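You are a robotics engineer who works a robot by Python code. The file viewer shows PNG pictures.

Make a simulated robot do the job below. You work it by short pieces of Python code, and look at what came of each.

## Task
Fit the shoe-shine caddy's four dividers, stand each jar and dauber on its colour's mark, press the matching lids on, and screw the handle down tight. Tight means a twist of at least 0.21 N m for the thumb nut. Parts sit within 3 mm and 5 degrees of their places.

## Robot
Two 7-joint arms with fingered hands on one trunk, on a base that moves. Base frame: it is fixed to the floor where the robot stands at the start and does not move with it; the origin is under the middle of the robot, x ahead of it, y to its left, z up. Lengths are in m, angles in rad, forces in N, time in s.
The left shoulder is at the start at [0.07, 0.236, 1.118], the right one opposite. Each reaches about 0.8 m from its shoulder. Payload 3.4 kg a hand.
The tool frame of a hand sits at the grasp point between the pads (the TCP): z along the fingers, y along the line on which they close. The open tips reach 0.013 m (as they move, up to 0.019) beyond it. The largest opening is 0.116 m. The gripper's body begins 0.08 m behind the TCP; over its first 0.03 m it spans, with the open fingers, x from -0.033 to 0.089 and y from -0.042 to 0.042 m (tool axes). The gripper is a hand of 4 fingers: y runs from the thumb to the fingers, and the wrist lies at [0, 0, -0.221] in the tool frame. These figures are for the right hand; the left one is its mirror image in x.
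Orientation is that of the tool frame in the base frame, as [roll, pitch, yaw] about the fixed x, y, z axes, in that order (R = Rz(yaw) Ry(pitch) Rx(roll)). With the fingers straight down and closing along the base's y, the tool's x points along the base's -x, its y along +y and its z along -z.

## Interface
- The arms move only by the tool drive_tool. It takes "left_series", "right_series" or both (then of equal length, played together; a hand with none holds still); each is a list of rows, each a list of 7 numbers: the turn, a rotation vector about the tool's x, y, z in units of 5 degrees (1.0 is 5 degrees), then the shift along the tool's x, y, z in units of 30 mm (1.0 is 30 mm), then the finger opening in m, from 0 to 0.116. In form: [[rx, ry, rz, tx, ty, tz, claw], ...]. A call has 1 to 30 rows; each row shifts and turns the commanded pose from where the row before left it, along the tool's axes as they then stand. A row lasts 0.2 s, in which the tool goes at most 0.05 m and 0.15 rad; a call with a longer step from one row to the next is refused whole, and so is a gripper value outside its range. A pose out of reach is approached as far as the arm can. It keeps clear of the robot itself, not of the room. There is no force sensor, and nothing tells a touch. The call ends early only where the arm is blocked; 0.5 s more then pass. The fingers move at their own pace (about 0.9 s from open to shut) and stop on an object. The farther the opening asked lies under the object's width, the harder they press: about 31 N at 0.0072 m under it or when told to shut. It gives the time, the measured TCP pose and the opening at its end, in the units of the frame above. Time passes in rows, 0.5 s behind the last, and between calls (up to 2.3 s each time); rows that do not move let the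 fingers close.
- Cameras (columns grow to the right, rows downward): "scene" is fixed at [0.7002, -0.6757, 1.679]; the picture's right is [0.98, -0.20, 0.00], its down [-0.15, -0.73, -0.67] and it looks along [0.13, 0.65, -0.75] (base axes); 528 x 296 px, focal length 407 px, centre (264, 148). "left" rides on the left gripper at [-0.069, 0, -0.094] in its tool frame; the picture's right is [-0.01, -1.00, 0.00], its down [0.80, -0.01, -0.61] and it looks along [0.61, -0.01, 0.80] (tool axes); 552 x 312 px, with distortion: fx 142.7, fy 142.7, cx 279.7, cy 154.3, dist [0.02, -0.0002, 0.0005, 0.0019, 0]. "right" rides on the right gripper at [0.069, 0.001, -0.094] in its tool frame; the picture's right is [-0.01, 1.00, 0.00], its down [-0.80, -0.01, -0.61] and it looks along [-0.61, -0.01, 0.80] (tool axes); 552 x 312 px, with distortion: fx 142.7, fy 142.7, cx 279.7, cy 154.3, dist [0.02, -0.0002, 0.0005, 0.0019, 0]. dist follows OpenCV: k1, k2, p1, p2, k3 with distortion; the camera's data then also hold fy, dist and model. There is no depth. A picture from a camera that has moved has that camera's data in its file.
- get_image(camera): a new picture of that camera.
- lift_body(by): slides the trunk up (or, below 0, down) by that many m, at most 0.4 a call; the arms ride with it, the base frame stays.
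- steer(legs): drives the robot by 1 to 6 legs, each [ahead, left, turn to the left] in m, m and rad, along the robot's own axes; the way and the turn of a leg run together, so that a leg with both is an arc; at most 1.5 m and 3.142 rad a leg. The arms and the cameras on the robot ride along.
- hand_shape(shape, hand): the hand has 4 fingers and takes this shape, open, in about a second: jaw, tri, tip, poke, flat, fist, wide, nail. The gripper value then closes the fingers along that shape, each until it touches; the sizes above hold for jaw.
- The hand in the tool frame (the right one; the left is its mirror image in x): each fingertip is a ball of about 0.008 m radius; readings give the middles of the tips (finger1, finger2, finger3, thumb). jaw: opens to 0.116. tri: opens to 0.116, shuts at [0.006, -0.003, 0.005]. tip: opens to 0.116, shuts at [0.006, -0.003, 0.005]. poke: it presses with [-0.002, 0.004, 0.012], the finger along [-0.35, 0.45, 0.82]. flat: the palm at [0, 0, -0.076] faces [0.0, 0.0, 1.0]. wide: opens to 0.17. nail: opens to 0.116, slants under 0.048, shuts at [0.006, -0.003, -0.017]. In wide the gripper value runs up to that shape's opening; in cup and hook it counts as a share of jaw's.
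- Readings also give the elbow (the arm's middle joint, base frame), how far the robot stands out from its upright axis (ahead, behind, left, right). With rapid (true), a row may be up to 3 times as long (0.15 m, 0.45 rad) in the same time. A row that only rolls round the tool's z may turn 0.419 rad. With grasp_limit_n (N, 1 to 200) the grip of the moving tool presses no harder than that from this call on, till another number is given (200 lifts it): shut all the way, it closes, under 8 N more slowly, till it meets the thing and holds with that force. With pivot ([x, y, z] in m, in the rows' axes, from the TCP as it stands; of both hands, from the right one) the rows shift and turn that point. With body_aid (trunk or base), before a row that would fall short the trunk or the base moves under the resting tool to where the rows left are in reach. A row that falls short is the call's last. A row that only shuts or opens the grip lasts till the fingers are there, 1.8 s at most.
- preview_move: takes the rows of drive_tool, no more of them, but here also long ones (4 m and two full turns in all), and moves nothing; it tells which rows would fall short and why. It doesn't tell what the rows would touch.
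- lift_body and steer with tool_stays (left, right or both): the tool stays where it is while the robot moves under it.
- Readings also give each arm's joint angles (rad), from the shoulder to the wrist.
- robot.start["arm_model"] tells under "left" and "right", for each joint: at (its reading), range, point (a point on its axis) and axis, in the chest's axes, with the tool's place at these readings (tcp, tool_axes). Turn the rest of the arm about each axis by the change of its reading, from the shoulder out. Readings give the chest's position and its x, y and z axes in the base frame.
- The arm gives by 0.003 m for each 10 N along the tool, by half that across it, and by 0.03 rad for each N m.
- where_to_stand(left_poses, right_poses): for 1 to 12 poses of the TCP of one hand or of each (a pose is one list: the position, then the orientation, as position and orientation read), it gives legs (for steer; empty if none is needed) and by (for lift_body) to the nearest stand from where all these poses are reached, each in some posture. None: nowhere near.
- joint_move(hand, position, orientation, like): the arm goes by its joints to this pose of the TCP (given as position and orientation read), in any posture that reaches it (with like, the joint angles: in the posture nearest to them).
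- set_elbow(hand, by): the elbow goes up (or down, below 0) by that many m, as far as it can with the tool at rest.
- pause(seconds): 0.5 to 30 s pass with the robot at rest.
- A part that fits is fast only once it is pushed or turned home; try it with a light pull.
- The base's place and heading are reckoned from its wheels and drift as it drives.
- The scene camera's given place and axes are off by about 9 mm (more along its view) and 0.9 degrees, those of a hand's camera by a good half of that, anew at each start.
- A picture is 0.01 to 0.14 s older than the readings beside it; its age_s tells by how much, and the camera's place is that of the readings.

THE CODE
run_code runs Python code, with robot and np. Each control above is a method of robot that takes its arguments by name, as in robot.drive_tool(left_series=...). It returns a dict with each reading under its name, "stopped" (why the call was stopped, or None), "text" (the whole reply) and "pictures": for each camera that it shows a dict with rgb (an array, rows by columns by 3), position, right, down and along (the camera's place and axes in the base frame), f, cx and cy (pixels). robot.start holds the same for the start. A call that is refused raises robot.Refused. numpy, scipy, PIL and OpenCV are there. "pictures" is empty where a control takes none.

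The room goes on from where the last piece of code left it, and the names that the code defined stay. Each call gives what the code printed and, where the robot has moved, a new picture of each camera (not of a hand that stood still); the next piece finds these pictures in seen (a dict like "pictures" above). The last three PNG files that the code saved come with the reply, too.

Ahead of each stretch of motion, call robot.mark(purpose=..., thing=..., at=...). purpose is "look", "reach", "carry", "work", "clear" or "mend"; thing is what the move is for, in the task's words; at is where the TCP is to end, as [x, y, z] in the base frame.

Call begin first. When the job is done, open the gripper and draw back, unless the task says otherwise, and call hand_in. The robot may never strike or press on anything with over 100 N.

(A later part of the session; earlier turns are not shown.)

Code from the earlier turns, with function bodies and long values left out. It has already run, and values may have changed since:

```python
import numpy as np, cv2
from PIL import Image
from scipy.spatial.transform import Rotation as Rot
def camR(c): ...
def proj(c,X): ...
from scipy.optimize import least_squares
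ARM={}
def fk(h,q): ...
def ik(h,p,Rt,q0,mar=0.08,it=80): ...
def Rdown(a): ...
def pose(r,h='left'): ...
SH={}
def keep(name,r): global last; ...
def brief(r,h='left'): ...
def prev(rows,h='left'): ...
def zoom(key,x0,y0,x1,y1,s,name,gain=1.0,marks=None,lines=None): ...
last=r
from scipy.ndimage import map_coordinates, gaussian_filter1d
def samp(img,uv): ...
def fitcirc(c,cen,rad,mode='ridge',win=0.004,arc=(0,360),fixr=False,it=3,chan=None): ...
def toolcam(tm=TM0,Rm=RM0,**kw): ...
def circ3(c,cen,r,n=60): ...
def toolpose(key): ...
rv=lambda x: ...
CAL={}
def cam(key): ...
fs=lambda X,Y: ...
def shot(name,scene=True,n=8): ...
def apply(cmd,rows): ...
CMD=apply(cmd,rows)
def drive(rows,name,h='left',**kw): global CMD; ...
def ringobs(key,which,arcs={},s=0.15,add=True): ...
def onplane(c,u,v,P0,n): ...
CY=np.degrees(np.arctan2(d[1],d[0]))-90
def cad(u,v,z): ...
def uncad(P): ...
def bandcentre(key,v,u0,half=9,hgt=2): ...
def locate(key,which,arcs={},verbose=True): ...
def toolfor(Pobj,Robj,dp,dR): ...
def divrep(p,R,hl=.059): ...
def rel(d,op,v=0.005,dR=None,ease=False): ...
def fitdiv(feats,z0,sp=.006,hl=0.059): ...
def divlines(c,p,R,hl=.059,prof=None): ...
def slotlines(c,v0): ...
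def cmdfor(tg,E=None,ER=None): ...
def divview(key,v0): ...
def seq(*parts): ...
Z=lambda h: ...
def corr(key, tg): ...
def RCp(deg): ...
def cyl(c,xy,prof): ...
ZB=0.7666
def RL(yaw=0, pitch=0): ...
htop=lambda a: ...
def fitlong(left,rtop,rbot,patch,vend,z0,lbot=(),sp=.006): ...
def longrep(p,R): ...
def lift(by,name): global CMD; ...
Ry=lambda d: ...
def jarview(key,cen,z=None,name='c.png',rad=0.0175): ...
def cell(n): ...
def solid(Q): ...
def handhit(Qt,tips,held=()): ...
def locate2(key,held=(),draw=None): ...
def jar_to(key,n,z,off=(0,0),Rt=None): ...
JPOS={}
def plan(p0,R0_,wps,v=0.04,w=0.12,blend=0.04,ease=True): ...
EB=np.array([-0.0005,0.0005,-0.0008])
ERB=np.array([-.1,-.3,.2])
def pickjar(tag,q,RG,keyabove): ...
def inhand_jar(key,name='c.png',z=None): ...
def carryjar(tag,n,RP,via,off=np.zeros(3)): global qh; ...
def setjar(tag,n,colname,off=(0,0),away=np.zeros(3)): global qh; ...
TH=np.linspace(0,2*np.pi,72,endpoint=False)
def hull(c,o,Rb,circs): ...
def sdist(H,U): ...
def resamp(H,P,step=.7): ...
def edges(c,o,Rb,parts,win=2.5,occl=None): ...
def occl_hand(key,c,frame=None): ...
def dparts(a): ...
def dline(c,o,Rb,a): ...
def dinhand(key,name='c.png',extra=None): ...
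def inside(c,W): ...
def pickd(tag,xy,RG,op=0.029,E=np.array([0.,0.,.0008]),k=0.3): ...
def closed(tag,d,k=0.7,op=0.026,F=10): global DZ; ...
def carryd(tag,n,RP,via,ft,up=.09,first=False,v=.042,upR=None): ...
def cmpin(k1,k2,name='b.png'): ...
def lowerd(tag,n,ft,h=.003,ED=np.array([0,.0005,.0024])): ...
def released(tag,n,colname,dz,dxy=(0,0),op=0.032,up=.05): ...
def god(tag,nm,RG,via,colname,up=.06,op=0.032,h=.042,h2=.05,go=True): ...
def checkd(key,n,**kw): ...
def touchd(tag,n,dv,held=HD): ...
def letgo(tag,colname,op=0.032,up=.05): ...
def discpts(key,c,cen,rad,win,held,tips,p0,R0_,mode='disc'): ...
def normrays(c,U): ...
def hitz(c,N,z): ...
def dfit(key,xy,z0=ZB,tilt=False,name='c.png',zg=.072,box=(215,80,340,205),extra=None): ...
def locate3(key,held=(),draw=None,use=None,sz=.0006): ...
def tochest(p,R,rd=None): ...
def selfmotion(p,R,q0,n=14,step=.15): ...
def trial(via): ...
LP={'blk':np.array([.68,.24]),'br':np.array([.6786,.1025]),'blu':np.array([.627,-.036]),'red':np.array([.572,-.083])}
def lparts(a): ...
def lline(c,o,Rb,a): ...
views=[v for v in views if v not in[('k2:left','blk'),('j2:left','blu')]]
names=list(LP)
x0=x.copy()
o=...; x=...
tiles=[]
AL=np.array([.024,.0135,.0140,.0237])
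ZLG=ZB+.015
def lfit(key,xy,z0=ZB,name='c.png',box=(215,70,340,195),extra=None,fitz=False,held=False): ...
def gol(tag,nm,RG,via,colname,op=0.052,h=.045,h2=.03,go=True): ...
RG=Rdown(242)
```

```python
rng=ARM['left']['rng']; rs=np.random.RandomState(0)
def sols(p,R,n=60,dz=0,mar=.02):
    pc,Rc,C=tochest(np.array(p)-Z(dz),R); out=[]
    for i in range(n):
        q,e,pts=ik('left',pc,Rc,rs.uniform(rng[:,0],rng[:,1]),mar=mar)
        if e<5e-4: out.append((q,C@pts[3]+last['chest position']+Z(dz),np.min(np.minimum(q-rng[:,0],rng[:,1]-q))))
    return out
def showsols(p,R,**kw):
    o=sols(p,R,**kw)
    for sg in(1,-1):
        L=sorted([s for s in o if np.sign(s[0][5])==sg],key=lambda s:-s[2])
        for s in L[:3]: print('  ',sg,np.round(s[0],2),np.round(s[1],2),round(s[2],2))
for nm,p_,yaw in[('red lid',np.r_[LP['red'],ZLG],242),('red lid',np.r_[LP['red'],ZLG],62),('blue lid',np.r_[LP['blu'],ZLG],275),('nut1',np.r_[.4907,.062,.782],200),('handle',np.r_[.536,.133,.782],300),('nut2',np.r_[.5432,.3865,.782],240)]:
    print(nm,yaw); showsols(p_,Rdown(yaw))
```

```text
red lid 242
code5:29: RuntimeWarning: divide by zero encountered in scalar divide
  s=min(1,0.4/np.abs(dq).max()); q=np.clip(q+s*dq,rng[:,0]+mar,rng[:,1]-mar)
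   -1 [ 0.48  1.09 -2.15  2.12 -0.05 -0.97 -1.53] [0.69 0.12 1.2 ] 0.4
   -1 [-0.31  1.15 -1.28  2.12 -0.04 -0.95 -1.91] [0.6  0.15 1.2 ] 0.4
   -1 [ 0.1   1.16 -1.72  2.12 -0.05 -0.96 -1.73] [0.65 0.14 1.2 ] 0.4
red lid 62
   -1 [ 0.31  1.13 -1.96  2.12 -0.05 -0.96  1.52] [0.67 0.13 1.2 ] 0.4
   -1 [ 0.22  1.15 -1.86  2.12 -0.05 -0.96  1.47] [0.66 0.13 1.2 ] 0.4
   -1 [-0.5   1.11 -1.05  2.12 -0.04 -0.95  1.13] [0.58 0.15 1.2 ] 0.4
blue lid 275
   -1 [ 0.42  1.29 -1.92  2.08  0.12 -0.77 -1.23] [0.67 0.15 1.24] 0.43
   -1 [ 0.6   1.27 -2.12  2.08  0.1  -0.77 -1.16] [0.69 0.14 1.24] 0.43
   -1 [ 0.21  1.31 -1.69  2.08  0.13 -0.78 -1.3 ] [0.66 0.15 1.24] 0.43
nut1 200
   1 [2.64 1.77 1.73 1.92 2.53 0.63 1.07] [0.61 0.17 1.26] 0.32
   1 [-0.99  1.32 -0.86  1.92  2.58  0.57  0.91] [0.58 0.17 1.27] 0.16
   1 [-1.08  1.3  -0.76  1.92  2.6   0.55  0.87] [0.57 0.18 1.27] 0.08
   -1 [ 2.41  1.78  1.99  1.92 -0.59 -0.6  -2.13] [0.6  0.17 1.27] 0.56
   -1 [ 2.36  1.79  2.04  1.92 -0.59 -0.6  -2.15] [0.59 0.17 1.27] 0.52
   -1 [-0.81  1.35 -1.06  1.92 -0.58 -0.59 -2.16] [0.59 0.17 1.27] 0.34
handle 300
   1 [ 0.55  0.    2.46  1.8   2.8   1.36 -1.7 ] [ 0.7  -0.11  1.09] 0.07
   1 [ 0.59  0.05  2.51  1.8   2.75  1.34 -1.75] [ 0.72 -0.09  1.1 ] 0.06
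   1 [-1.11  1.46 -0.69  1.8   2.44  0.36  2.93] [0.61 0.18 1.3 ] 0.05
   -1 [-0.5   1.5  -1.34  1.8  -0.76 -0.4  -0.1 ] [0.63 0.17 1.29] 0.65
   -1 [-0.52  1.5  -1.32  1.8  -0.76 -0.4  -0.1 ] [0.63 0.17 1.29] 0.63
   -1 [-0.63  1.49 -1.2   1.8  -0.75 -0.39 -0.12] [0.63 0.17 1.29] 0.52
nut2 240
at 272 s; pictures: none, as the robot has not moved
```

```python
def iksol(p,R,q0):
    pc,Rc,C=tochest(p,R); q,e,_=ik('left',pc,Rc,q0,mar=.05); return q,e
def jpath(qa,qb,n=11):
    C=Rot.from_matrix(np.array(last['chest axes']).T).as_matrix()
    for s in np.linspace(0,1,n):
        p,R,pts,_=fk('left',qa+(qb-qa)*s); p=C@p+last['chest position']; R=C@R
        ex=np.array([[x,y,z] for x,y,z in[(.033,.07,.013),(-.033,.07,.013),(.033,-.07,.013),(-.033,-.07,.013),(-.089,0,-.08)]])@R.T+p
        print('  ',round(s,1),np.round(p,3),'zaxis',np.round(R[:,2],2),'lowest',round(ex[:,2].min(),3),'elbow',np.round(C@pts[3]+last['chest position'],2))
qn=np.array(last['left_joint angles'])
qa,e=iksol([0.78,-0.04,0.93],Rdown(255),[0.3,1.4,-1.2,2.1,-2.2,0.9,0.6]); print(qa,e)
qb,e=iksol(np.r_[LP['red'],.855],Rdown(242),[0.3,1.3,-1.9,2.4,-0.05,-1.1,-1.5]); print(qb,e); jpath(qa,qb)
for nm,p_,yaw in[('cell red',np.r_[JPOS['red'][:2],.835],270),('cell blue',np.r_[JPOS['blu'][:2],.835],270),('cell black',np.r_[JPOS['blk'][:2],.835],90),('black lid',np.r_[LP['blk'],ZLG],150),('stud R',[.993,-.3145,.915],180)]:
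    print(nm,yaw); o=[s for s in sols(p_,Rdown(yaw),40) if s[0][5]<0]; o.sort(key=lambda s:-s[2])
    for s in o[:2]: print('  ',np.round(s[0],2),np.round(s[1],2),round(s[2],2))
```

```text
[ 0.3264  1.6458 -1.1305  2.3431 -2.1472  0.9722  0.8844] 1.7636117214619586e-06
[ 0.3139  1.3297 -1.9454  2.4132 -0.0577 -1.0729 -1.6988] 4.649565252583315e-06
   0.0 [ 0.78 -0.04  0.93] zaxis [ 0. -0. -1.] lowest 0.917 elbow [0.66 0.17 1.34]
   0.1 [ 0.733 -0.103  0.924] zaxis [-0.13 -0.27 -0.95] lowest 0.9 elbow [0.66 0.17 1.33]
   0.2 [ 0.701 -0.16   0.933] zaxis [-0.19 -0.5  -0.85] lowest 0.901 elbow [0.66 0.17 1.32]
   0.3 [ 0.688 -0.204  0.948] zaxis [-0.16 -0.68 -0.72] lowest 0.906 elbow [0.66 0.17 1.31]
   0.4 [ 0.689 -0.232  0.959] zaxis [-0.06 -0.78 -0.62] lowest 0.909 elbow [0.66 0.17 1.3 ]
   0.5 [ 0.696 -0.242  0.958] zaxis [ 0.07 -0.8  -0.59] lowest 0.903 elbow [0.66 0.17 1.29]
   0.6 [ 0.702 -0.235  0.943] zaxis [ 0.2  -0.75 -0.63] lowest 0.886 elbow [0.66 0.16 1.28]
   0.7 [ 0.695 -0.213  0.916] zaxis [ 0.27 -0.63 -0.73] lowest 0.861 elbow [0.66 0.16 1.27]
   0.8 [ 0.67  -0.177  0.887] zaxis [ 0.26 -0.46 -0.85] lowest 0.838 elbow [0.66 0.16 1.26]
   0.9 [ 0.627 -0.132  0.863] zaxis [ 0.16 -0.24 -0.96] lowest 0.828 elbow [0.66 0.16 1.25]
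   1.0 [ 0.568 -0.082  0.855] zaxis [ 0. -0. -1.] lowest 0.842 elbow [0.66 0.15 1.25]
cell red 270
   [ 0.75  0.61 -1.22  1.31  0.96 -1.25 -2.21] [ 0.78 -0.    1.17] 0.75
   [ 0.74  0.6  -1.22  1.31  0.96 -1.25 -2.21] [ 0.78 -0.    1.17] 0.75
cell blue 270
   [ 0.82  0.44 -1.31  1.19  0.97 -1.25 -2.14] [ 0.79 -0.05  1.17] 0.75
   [ 0.62  0.35 -0.94  1.19  0.7  -1.39 -2.28] [ 0.76 -0.06  1.13] 0.61
cell black 90
   [ 0.34  0.73 -0.64  1.41  0.8  -1.35  0.6 ] [0.71 0.05 1.14] 0.65
   [ 0.32 -0.25  0.59  1.41 -0.38 -1.55 -0.27] [ 0.67 -0.17  1.09] 0.15
black lid 150
   [-0.49  0.25  1.    1.37  0.56 -1.32  0.23] [0.5  0.02 1.1 ] 0.65
   [-0.31  0.16  1.18  1.37  0.36 -1.4   0.07] [ 0.53 -0.01  1.08] 0.56
stud R 180
   [ 0.73  0.24 -0.82  1.18  0.65 -1.61  2.42] [ 0.78 -0.1   1.15] 0.4
   [ 1.03  0.39 -1.36  1.18  1.11 -1.38  2.61] [ 0.82 -0.07  1.21] 0.4
at 272 s; pictures: none, as the robot has not moved
```

```python
def jmove(p,R,like,name):
    global CMD
    r=robot.joint_move(hand='left',position=[float(a) for a in p],orientation=[float(a) for a in Rot.from_matrix(R).as_euler('xyz')],like=[float(a) for a in like]); keep(name,r); brief(r); CMD=(np.array(p,float),R)
    pp,RR=pose(r); print('   meas-cmd',np.round((pp-CMD[0])*1000,1),np.round(np.degrees(Rot.from_matrix(RR@R.T).as_rotvec()),2)); return r
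rows=seq(([(np.array([0.90,-0.16,0.93]),Rdown(262)),(np.array([0.78,-0.04,0.93]),Rdown(250))],0.052,dict(v=.044,w=.135,blend=.04))); r=prev(rows)
if 'every row' in r['text']:
    robot.mark(purpose='reach',thing='red lid',at=np.r_[LP['red'],ZLG].tolist())
    r=drive(rows,'p0')
    if not r['stopped']:
        qb,e=iksol(np.r_[LP['red'],.86],Rdown(242),qb); print(qb,e)
        r=jmove(np.r_[LP['red'],.86],Rdown(242),qb,'p1'); shot('p1'); xy=lfit('p1:left',LP['red'])[:2]
```

```text
preview: every row is in reach
left fingertips at the last pose, as now bent (base frame): [[0.762, -0.015, 0.927], [0.749, -0.051, 0.927], [0.795, -0.067, 0.927], [0.807, -0.031, 0.926]]
t 275.0 stop None p [ 0.7784 -0.0412  0.9289] yaw 250.34 lean [0.4  0.16] w 0.0518 q [0.386, 1.646, -1.201, 2.353, -2.175, 0.969, 0.822] elb [0.654, 0.1731, 1.3354] chest [0.4536, -0.305, 1.3372]
   meas-cmd [-1.6 -1.2 -1.1] [ 0.16 -0.4   0.34]
[ 0.3213  1.3417 -1.9422  2.4307 -0.0455 -1.0786 -1.71  ] 6.504865879323343e-05
t 277.7 stop None p [ 0.568  -0.0812  0.8589] yaw 242.09 lean [ 0.   -0.19] w 0.0517 q [0.265, 1.349, -1.899, 2.433, -0.063, -1.077, -1.71] elb [0.6559, 0.1595, 1.2519] chest [0.4532, -0.3052, 1.3369]
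   meas-cmd [-0.5  0.4 -1.1] [-0.19 -0.    0.09]
p1 pose [ 0.5687 -0.081   0.8598] yaw 242.11 lean [ 0.   -0.15] tips [[-0.019, 0.0339, 0.0041], [0.0191, 0.0343, 0.0042], [0.0188, -0.0338, 0.0043], [-0.0186, -0.0339, 0.0058]]
lid [ 0.5686 -0.082   0.7666] pts 179 med 0.27
at 278 s; pictures: scene, left, c.png
```

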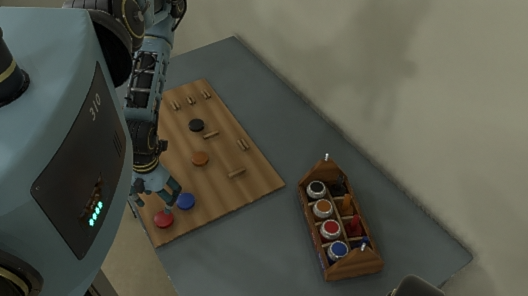

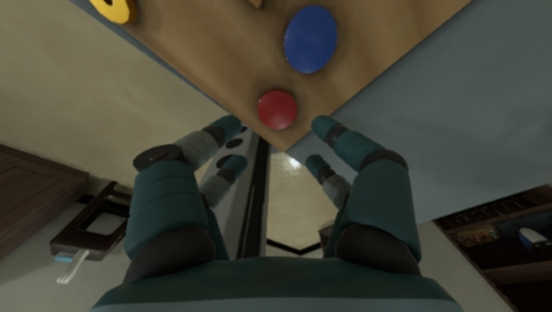

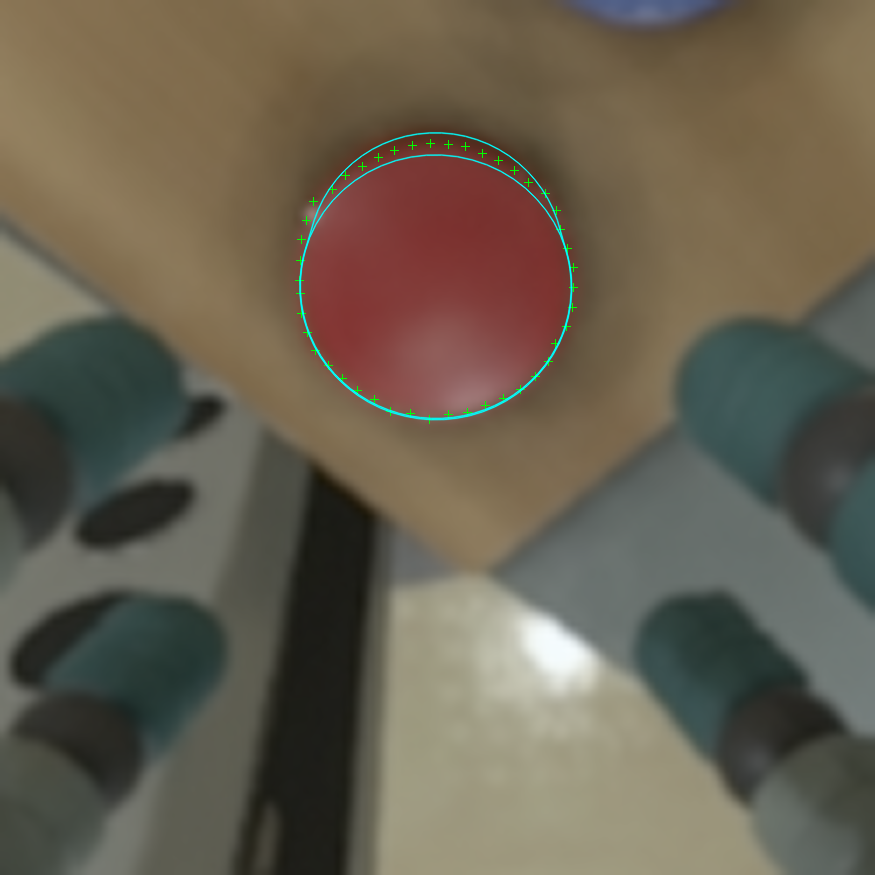

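```python
def downl(tag,xy,RG,E=np.array([-.0005,.0002,-.0005]),k=.3,op=.048,dz=.0008):
    p,R=toolpose(tag+'1:left'); e=p-CMD[0]; g=np.r_[xy,ZLG+dz]
    G=(g-(k*e+(1-k)*E),RG@R.T@CMD[1]); rows=seq(([G],op,dict(v=.02)))
    r=drive(rows,tag+'2'); p,R=shot(tag+'2',False,5); q2=lfit(tag+'2:left',xy,name='b.png')[:2]; d=R.T@(np.r_[q2,ZLG]-p); print('lid-tool',np.round(d*1000,1)); zoom(tag+'2:left',215,80,340,205,7,'a.png',1.5); return q2,d
q2,d=downl('p',xy,RG)
```

```text
t 279.3 stop None p [ 0.5688 -0.0833  0.7819] yaw 242.20 lean [-0.03  0.02] w 0.0473 q [0.236, 1.145, -1.873, 2.121, -0.049, -0.963, -1.66] elb [0.6599, 0.1333, 1.2007] chest [0.4532, -0.3052, 1.3369]
   meas-cmd [-0.1 -0.9 -0.9] [-0.13  0.03  0.31]
p2 pose [ 0.5692 -0.0829  0.7821] yaw 242.16 lean [ 0.02 -0.04] tips [[-0.0196, 0.032, 0.0053], [0.0177, 0.0322, 0.0042], [0.019, -0.0308, 0.0044], [-0.0191, -0.032, 0.0046]]
lid [ 0.5695 -0.0823  0.7666] pts 256 med 0.26
lid-tool [-0.6  0.   0.5]
at 279 s; pictures: scene, left, b.png, a.png
```

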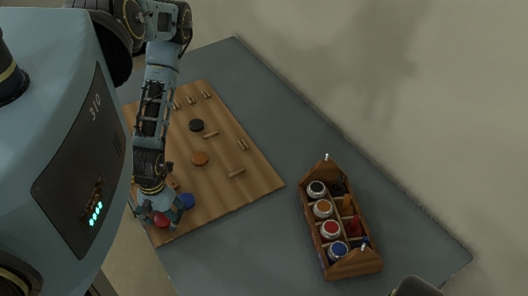

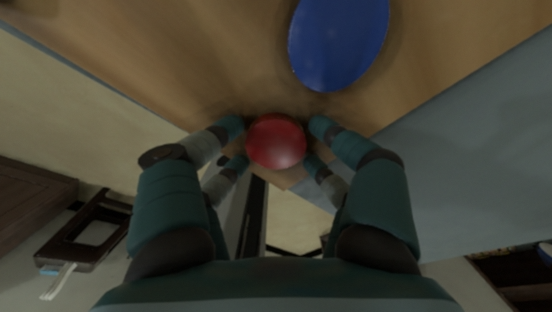

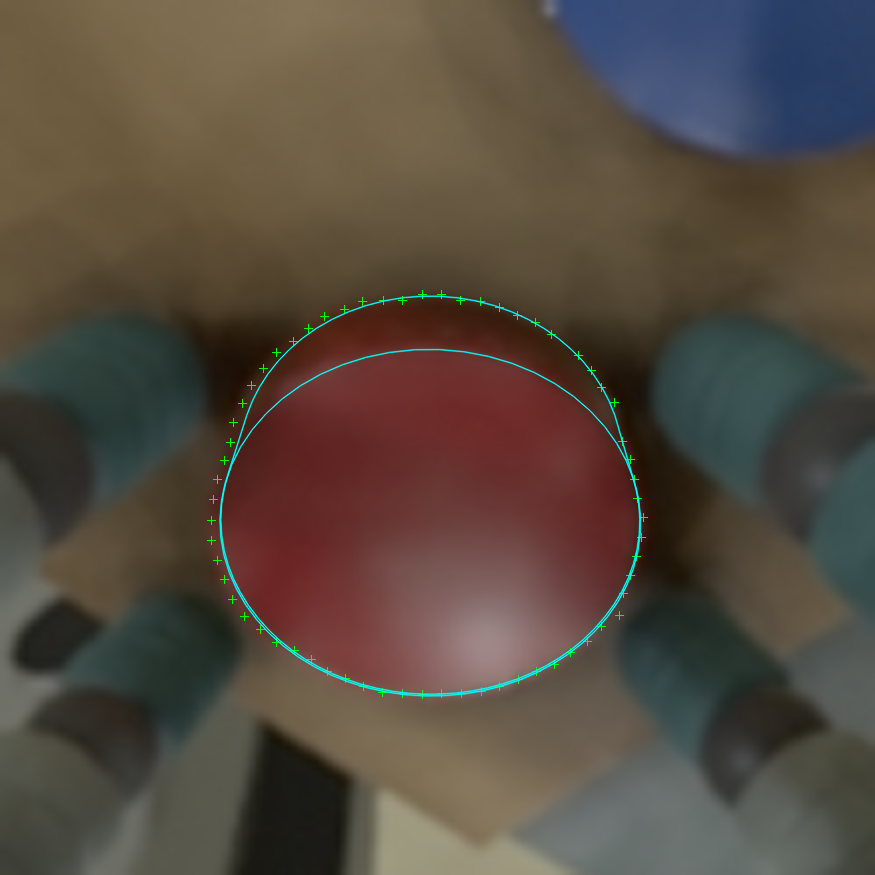

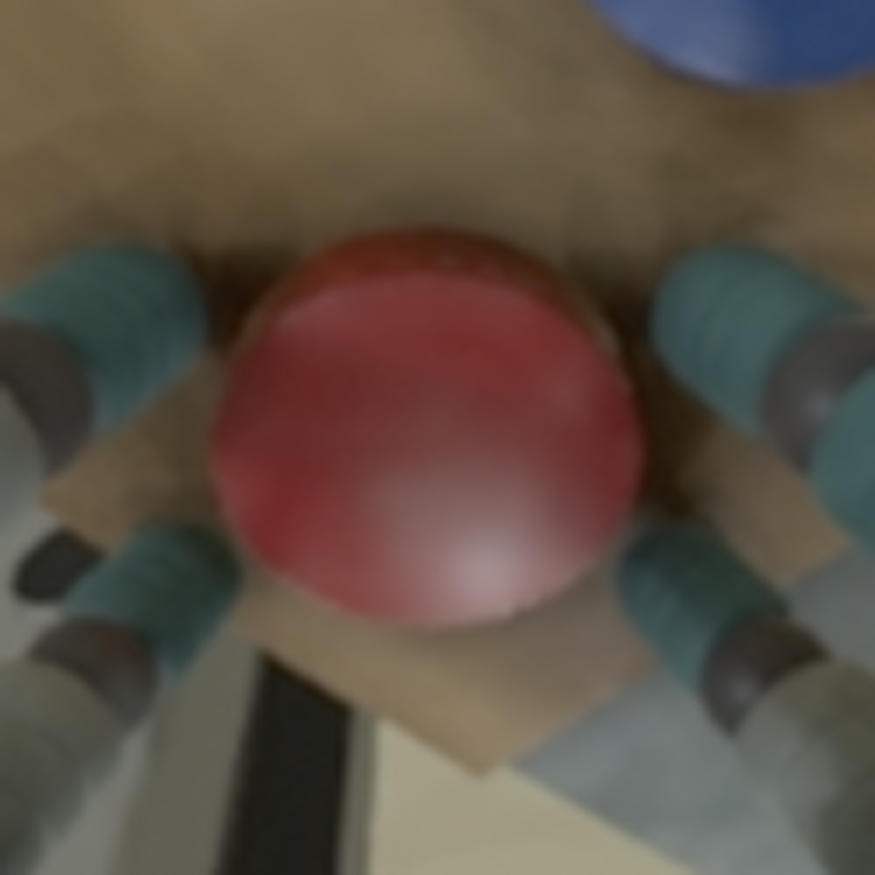

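```python
r=drive(seq(('grip',0.0)),'p3',grasp_limit_n=20); p,R=shot('p3',False,6)
for key in('p1:left','p2:left','p3:left'):
    for z in(.0125,.014):
        q,rr,e,k=fitcirc(cam(key),np.r_[q2,ZB+z],.0243,'edge',win=0.002); print(key,z,np.round(q,4),round(rr,4),round(e,5),k)
zoom('p3:left',215,80,340,205,7,'a.png',1.5,lines=[circ3(cam('p3:left'),q,rr)]);
```

```text
t 280.6 stop None p [ 0.5689 -0.0832  0.782 ] yaw 242.20 lean [-0.03  0.02] w 0.0286 q [0.236, 1.145, -1.873, 2.121, -0.051, -0.965, -1.66] elb [0.6599, 0.1333, 1.2007] chest [0.4531, -0.3052, 1.3369]
   meas-cmd [-0.  -0.8 -0.8] [-0.13  0.03  0.31]
p3 pose [ 0.5693 -0.0829  0.7822] yaw 242.15 lean [ 0.02 -0.04] tips [[-0.0193, 0.0206, 0.0042], [0.0195, 0.0221, 0.0043], [0.0188, -0.0198, 0.0047], [-0.0191, -0.02, 0.0037]]
p1:left 0.0125 [ 0.5687 -0.0816  0.7791] 0.0245 0.00024 63
p1:left 0.014 [ 0.569  -0.081   0.7806] 0.0243 0.00023 63
p2:left 0.0125 [ 0.5686 -0.0828  0.7791] 0.0248 0.00032 54
p2:left 0.014 [ 0.5691 -0.0819  0.7806] 0.0244 0.00031 54
p3:left 0.0125 [ 0.5668 -0.0857  0.7791] 0.0253 0.00023 58
p3:left 0.014 [ 0.5675 -0.085   0.7806] 0.0251 0.00031 55
at 281 s; pictures: scene, left, a.png
```

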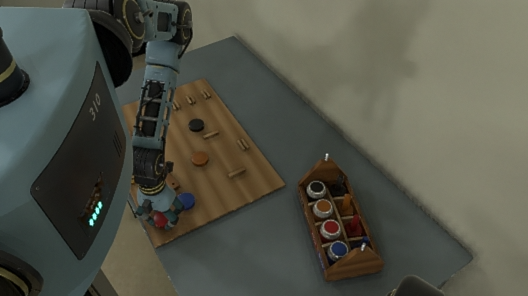

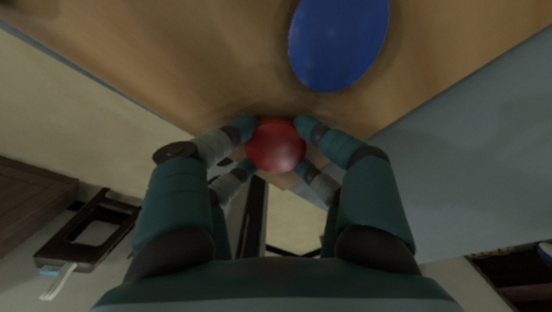

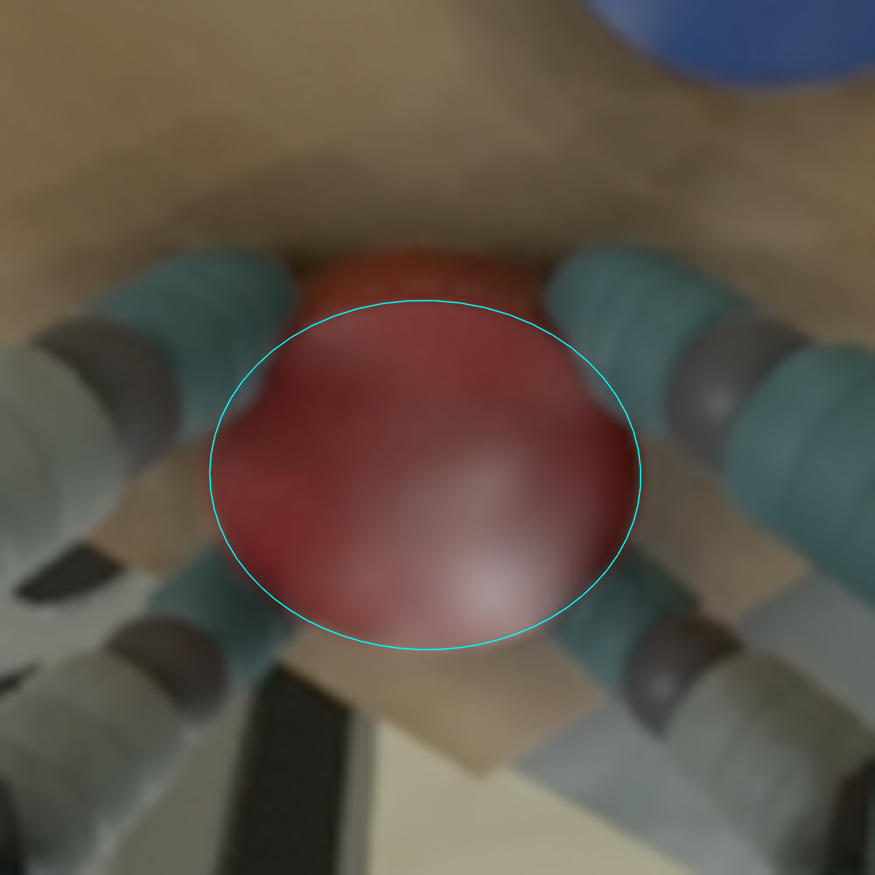

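```python
def circpts(c,cen,Rb,rad,arcs,win=.0015,chan=None):
    th=np.radians(np.concatenate([np.arange(a,b,3.) for a,b in arcs])); D=np.stack([np.cos(th),np.sin(th),0*th],1)@Rb.T
    rr=rad+np.linspace(-win,win,31); G=cen+D[:,None]*rr[None,:,None]; uv=proj(c,G.reshape(-1,3)).reshape(len(D),31,2)
    g=gaussian_filter1d(samp(c['rgb'],uv),2.5,axis=1,order=1,mode='nearest'); s=np.linalg.norm(g,axis=2) if chan is None else g@np.array(chan,float); j=s[:,1:-1].argmax(1)+1; i=np.arange(len(D))
    den=np.minimum(s[i,j-1]-2*s[i,j]+s[i,j+1],-1e-9); off=(0.5*(s[i,j-1]-s[i,j+1])/den).clip(-1,1); good=(j>1)&(j<29)
    return (uv[i,j]+off[:,None]*(uv[i,j+1]-uv[i,j-1])/2)[good]
def lidpose(key,x0=(0,0,.001,0,0),rad=.0244,name='c.png',tilt=.05,arcs=((160,200),(-118,-80),(80,118),(-80,80)),chan=None):
    c=toolcam(CAL['tm'],CAL['Rm'],rgb=SH[key]['rgb']); x=np.array(x0,float); xs=x.copy()
    for win in(.004,.002,.0012):
        U=circpts(c,x[:3],rv([x[3],x[4],0]),rad,arcs,win,chan); d=normrays(c,U)@camR(c).T
        def f(x):
            n=rv([x[3],x[4],0])[:,2]; P=c['position']+d*(((x[:3]-c['position'])@n)/(d@n))[:,None]; e=(np.linalg.norm(P-x[:3],axis=1)-rad)/.0002
            return np.r_[(x-xs)/np.array([.005,.005,.005,tilt,tilt]),e/(1+e*e)**.3]
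        o=least_squares(f,x,x_scale=[1e-3]*3+[1e-2]*2); x=o.x
    Rb=rv([x[3],x[4],0]); print(key,'lid top in tool',np.round(x[:3]*1000,1),'tilt',np.round(np.degrees(x[3:]),1),'pts',len(U),'med',round(np.median(np.abs(o.fun[5:]))*.2,2))
    ring=lambda z:proj(c,x[:3]+np.stack([rad*np.cos(TH),rad*np.sin(TH),0*TH+z],1)@Rb.T)
    zoom(key,230,100,325,190,10,name,1.6,lines=[ring(0),ring(.014)],marks=U[::2]); return x
lidpose('p2:left',name='a.png'); lidpose('p3:left',(0.001,0,-.001,0,0),name='b.png'); lidpose('p3:left',(0.001,0,-.001,0,0),name='b.png',tilt=1e-4); zoom('p3:left',200,90,355,210,8,'c.png',1.6);
```

```text
p2:left lid top in tool [-1.3  0.5  0.7] tilt [ 1.2 -1.5] pts 94 med 0.17
p3:left lid top in tool [ 0.8  0.8 -1. ] tilt [ 1.2 -0. ] pts 94 med 0.18
p3:left lid top in tool [ 0.9  0.6 -0.9] tilt [ 0. -0.] pts 94 med 0.18
at 281 s; pictures: a.png, b.png, c.png
```

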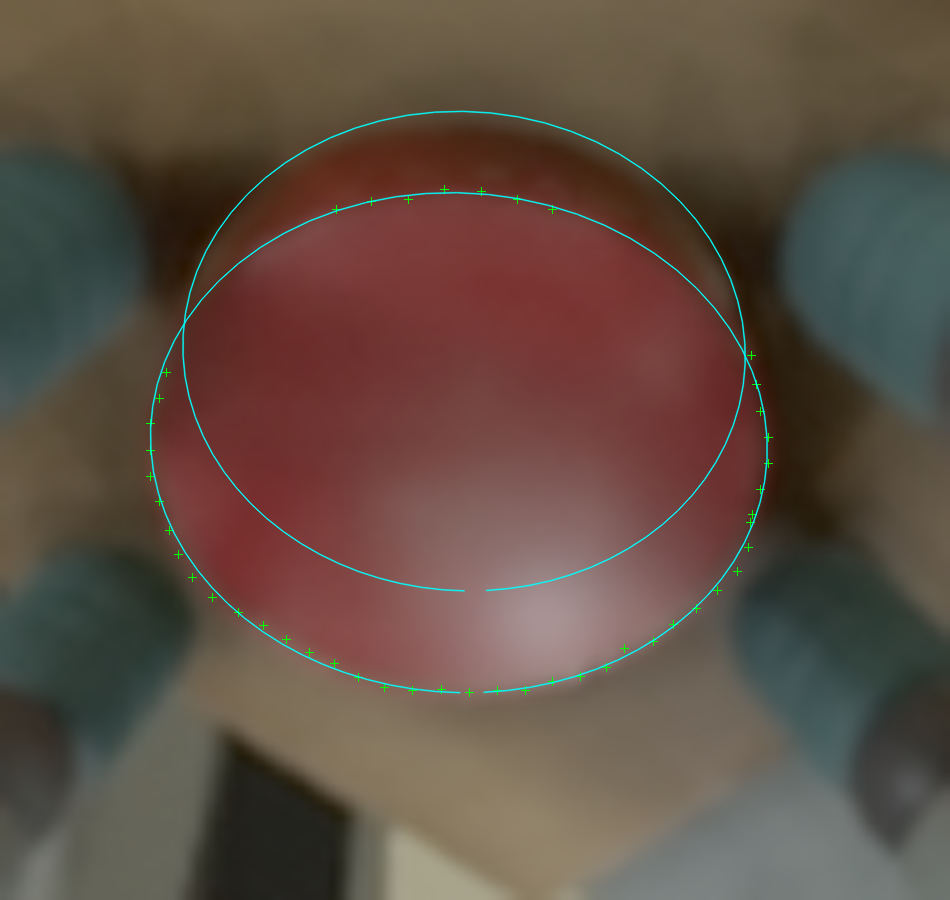

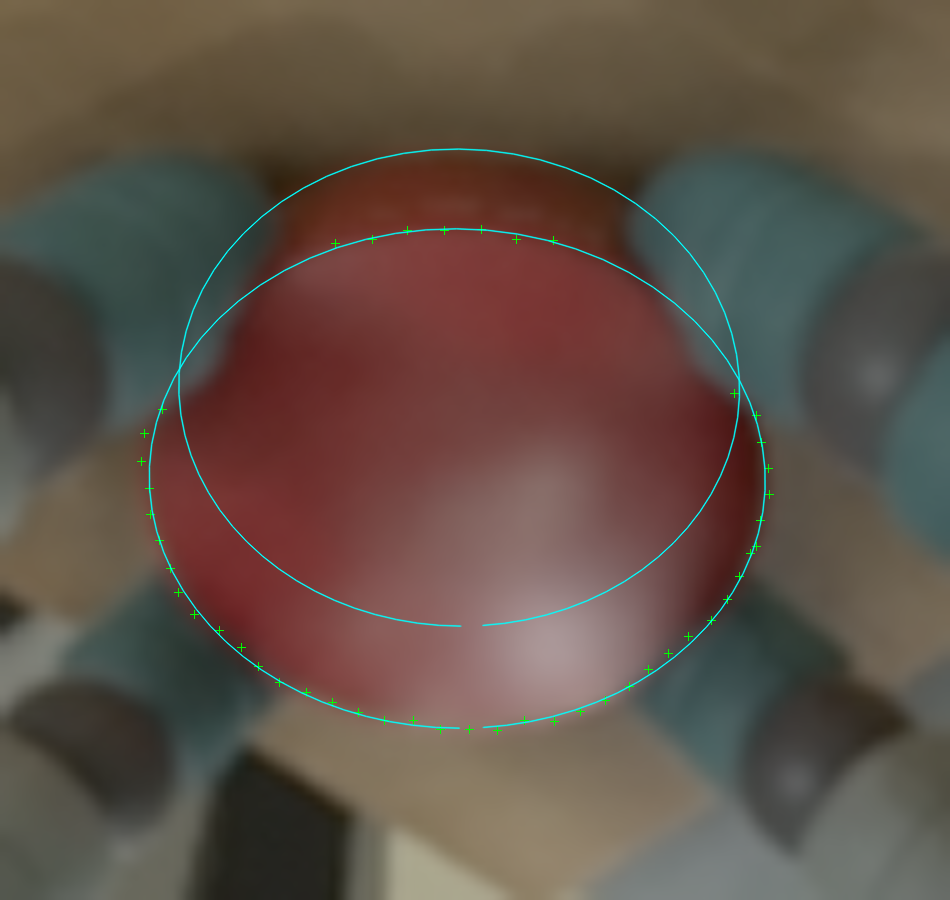

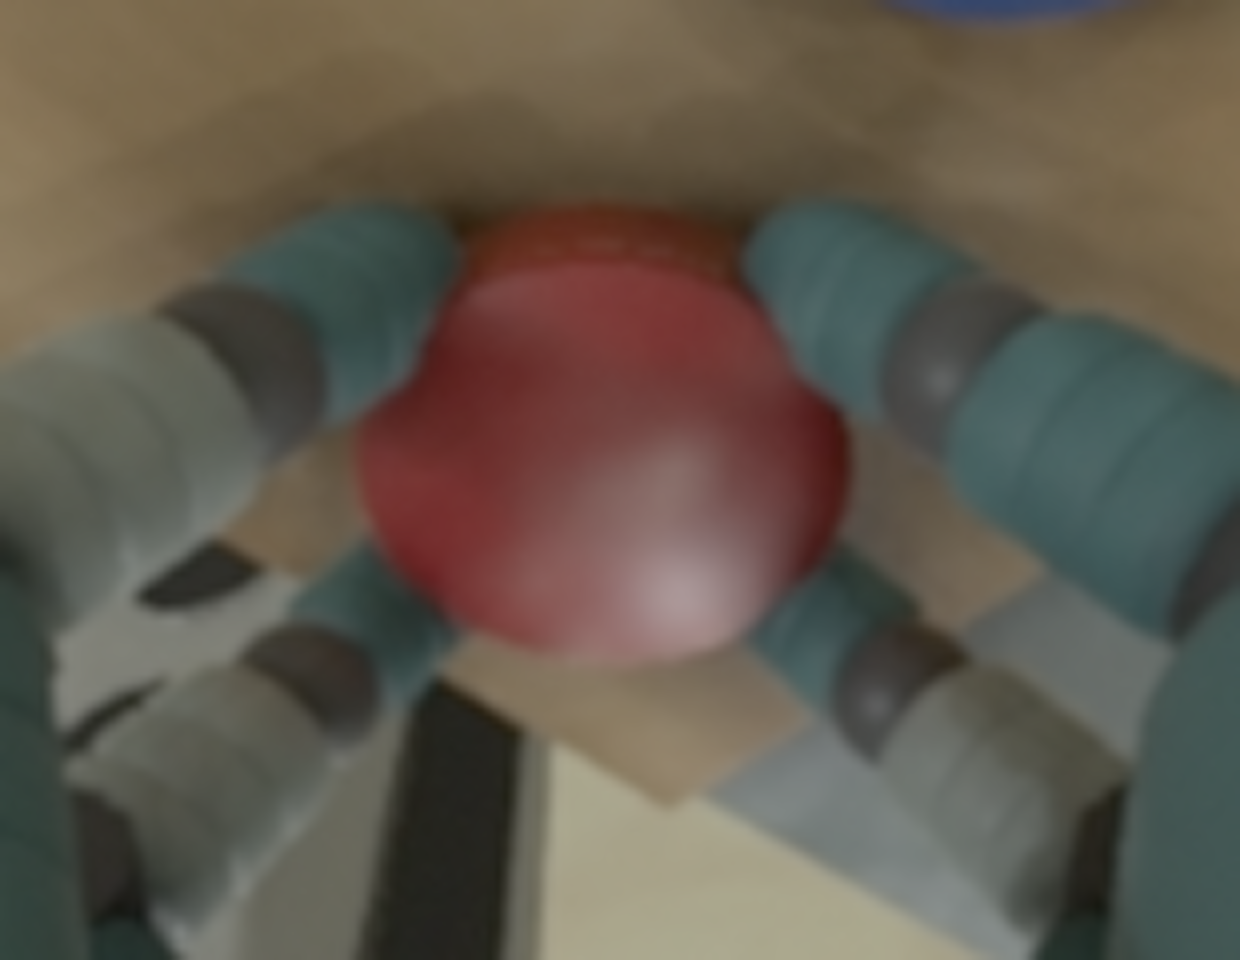

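```python
HL=[(0,0,-.002,.014,.0245)]; ZJT=0.829; LH=0.0133
ql=np.array([.0009,.0006,-.0009])
def carryl(tag,nm,RP,via,up=.06,off=np.zeros(3),h=.025):
    tg=cmdfor((np.r_[JPOS[nm][:2],ZJT+h+LH]+off-RP@ql,RP),np.array([0,0,.001]),np.zeros(3))
    rows=seq(([(CMD[0]+Z(.015),CMD[1])],0.0,dict(v=.015,ease=False)),([(CMD[0]+Z(up),CMD[1])]+via+[(tg[0]+off+Z(.045),tg[1]),tg],0.0,dict(v=.042,w=.14,blend=.03))); print(len(rows)); r=prev(rows)
    if 'every row' not in r['text']: return
    r=drive(rows,tag+'4'); shot(tag+'4'); return True
robot.mark(purpose='carry',thing='red lid',at=np.r_[JPOS['red'][:2],.832].tolist())
if carryl('p','red',Rdown(CY+270),[(np.array([0.72,-0.11,0.885]),Rdown(250)),(np.array([0.88,-0.20,0.912]),Rdown(265))]):
    p,R=locate3('p4:left',HL,'a.png'); xl=lidpose('p4:left',np.r_[ql,0,0],name='b.png',tilt=.02); print((p-CMD[0])*1000,'lid-jar',np.round((p+R@xl[:3]-np.r_[JPOS['red'][:2],ZJT])*1000,1))
```

```text
17
preview: every row is in reach
left fingertips at the last pose, as now bent (base frame): [[0.944, -0.197, 0.861], [0.943, -0.235, 0.861], [0.985, -0.236, 0.861], [0.985, -0.198, 0.861]]
t 284.6 stop None p [ 0.965  -0.2173  0.8665] yaw 269.82 lean [0.15 0.06] w 0.0286 q [0.892, 0.689, -1.386, 1.424, 1.08, -1.244, -2.133] elb [0.7929, 0.01, 1.1935] chest [0.4555, -0.3049, 1.3372]
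   meas-cmd [-0.2 -0.9  1.1] [ 0.06 -0.15  0.06]
p4 pose [ 0.9662 -0.2165  0.8656] yaw 269.78 lean [0.14 0.02] tips [[-0.0195, 0.0204, 0.0034], [0.0194, 0.02, 0.0037], [0.0188, -0.0194, 0.0035], [-0.0194, -0.0203, 0.0035]]
locate3 [-0.18  0.01  0.73] [-0.11  0.   -0.03] {'br': 90, 'blu': 31} med 0.14
p4:left lid top in tool [ 0.4  0.  -3.4] tilt [-0.  -0.2] pts 94 med 0.2
[ 0.7764 -0.059   0.9432] lid-jar [ 1.3  0.5 40.7]
at 285 s; pictures: scene, left, a.png, b.png
```

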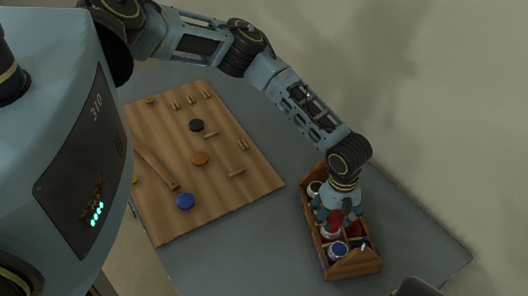

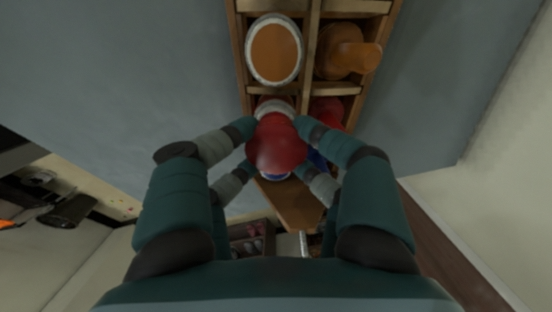

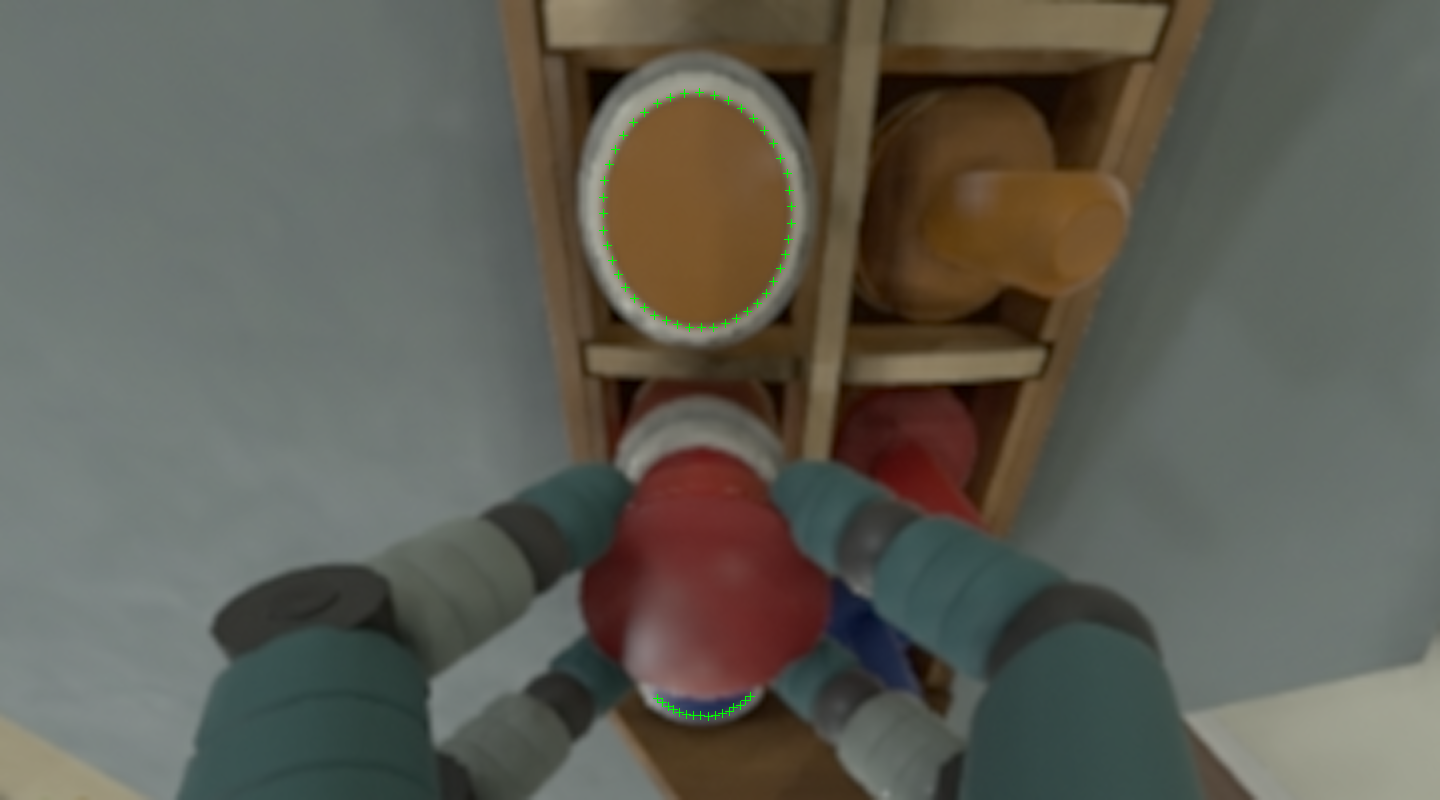

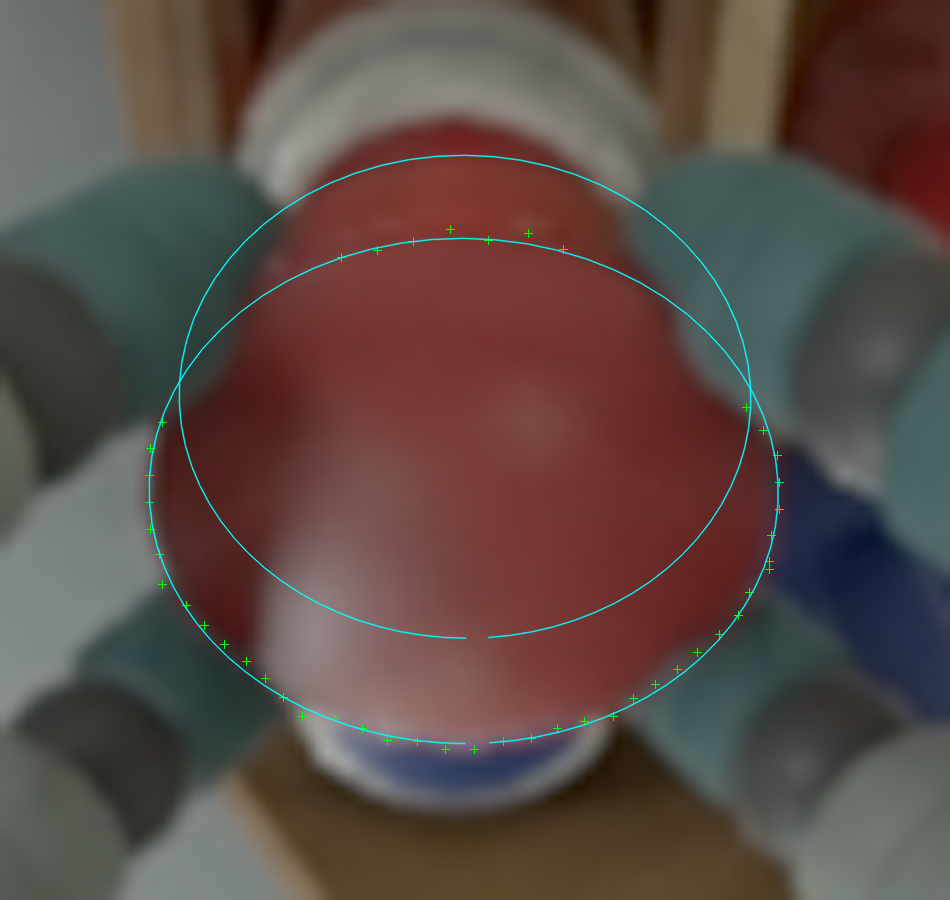

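```python
def lidstate(key,nm,use=None,name='b.png'):
    global ql
    p,R=locate3(key,HL,use=use); xl=lidpose(key,np.r_[ql,0,0],name=name,tilt=.02); ql=xl[:3]; d=p+R@ql-np.r_[JPOS[nm][:2],ZJT]
    print('tool-cmd',np.round((p-CMD[0])*1000,1),'lid top - jar top',np.round(d*1000,1)); return p,R,d
ql=xl[:3]; p,R=CAL['tp']['p4:left']; e=p-CMD[0]
t=np.r_[JPOS['red'][:2],ZJT+LH+.002]-R@ql-(0.6*e+0.4*np.array([0,0,.002]))
r=drive(seq(([(t,CMD[1])],0.0,dict(v=.01))),'p5'); shot('p5',False,6); p,R,d=lidstate('p5:left','red',['br'])
```

```text
t 286.3 stop None p [ 0.964  -0.2151  0.8401] yaw 269.70 lean [0.15 0.06] w 0.0283 q [0.857, 0.651, -1.398, 1.349, 1.061, -1.19, -2.154] elb [0.7888, 0.0008, 1.1857] chest [0.4554, -0.3048, 1.3372]
   meas-cmd [-0.2  1.8  0.6] [ 0.06 -0.15 -0.05]
p5 pose [ 0.9641 -0.215   0.8397] yaw 269.68 lean [ 0.15 -0.01] tips [[-0.0195, 0.0204, 0.0034], [0.0194, 0.02, 0.0037], [0.0188, -0.0194, 0.0035], [-0.0201, -0.0188, 0.0035]]
locate3 [-0.24 -0.46 -0.22] [-0.  0.  0.] {'br': 90} med 0.04
p5:left lid top in tool [-0.3 -0.1 -3. ] tilt [0.1 2.2] pts 94 med 0.22
tool-cmd [-0.4  1.4 -0.1] lid top - jar top [-0.6  2.1 13.5]
at 286 s; pictures: scene, left, b.png
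```

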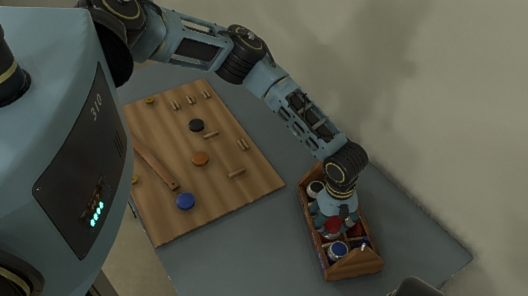

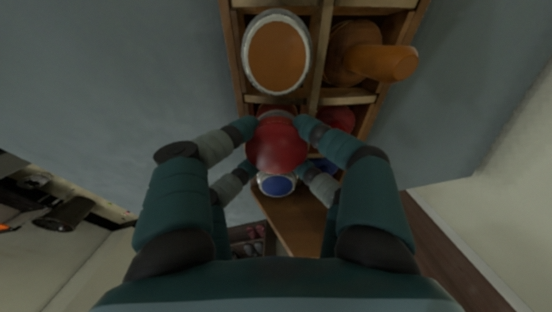

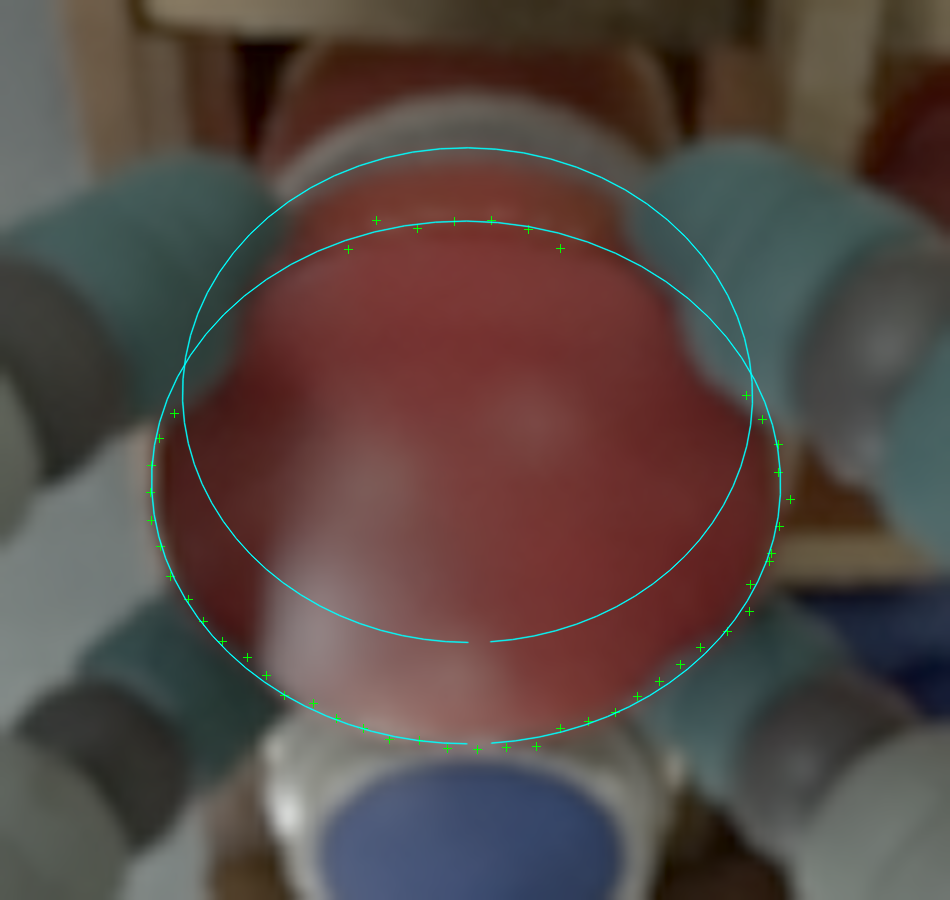

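```python
def lidstate(key,nm,use=None,name='b.png',tilt=.004):
    global ql
    p,R=locate3(key,HL,use=use); xl=lidpose(key,np.r_[ql,0,0],name=name,tilt=tilt,arcs=((-112,112),)); ql=xl[:3]; d=p+R@ql-np.r_[JPOS[nm][:2],ZJT]
    print('tool-cmd',np.round((p-CMD[0])*1000,1),'lid top - jar top',np.round(d*1000,1)); return p,R,d
ql=np.array([.0003,-.0001,-.0033])
for k in('p3','p4','p5'): lidpose(k+':left',np.r_[ql,0,0],tilt=.004,arcs=((-112,112),),name='b.png')
c1=CMD[0]+[.0004,-.0011,0]
r=drive(seq(([(c1,CMD[1])],0.0),([(c1+Z(-.005),CMD[1])],0.0,dict(v=.0026,ease=False))),'p6'); shot('p6',False,6); p,R,d=lidstate('p6:left','red',['br'])
```

```text
p3:left lid top in tool [ 0.3  0.7 -1.5] tilt [0.1 0.1] pts 75 med 0.17
p4:left lid top in tool [ 0.2  0.1 -3.3] tilt [-0.   0.1] pts 75 med 0.21
p5:left lid top in tool [ 0.2 -0.1 -3.2] tilt [0.  0.2] pts 75 med 0.23
t 287.5 stop None p [ 0.9636 -0.2183  0.8332] yaw 269.70 lean [0.15 0.06] w 0.0283 q [0.852, 0.632, -1.4, 1.318, 1.058, -1.178, -2.161] elb [0.7853, -0.0029, 1.186] chest [0.4555, -0.3049, 1.3372]
   meas-cmd [-1.  -0.3 -1.3] [ 0.06 -0.15 -0.05]
p6 pose [ 0.9642 -0.218   0.8334] yaw 269.73 lean [0.15 0.03] tips [[-0.0195, 0.0204, 0.0034], [0.0194, 0.02, 0.0037], [0.0188, -0.0194, 0.0035], [-0.0189, -0.0189, 0.0034]]
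locate3 [ 0.29 -0.2  -0.03] [-0.  0. -0.] {'br': 90} med 0.03
p6:left lid top in tool [ 0.3 -0.  -3.2] tilt [0.  0.1] pts 75 med 0.2
tool-cmd [-0.1 -0.2 -1.2] lid top - jar top [-0.1 -1.2  7.5]
at 288 s; pictures: scene, left, b.png
```

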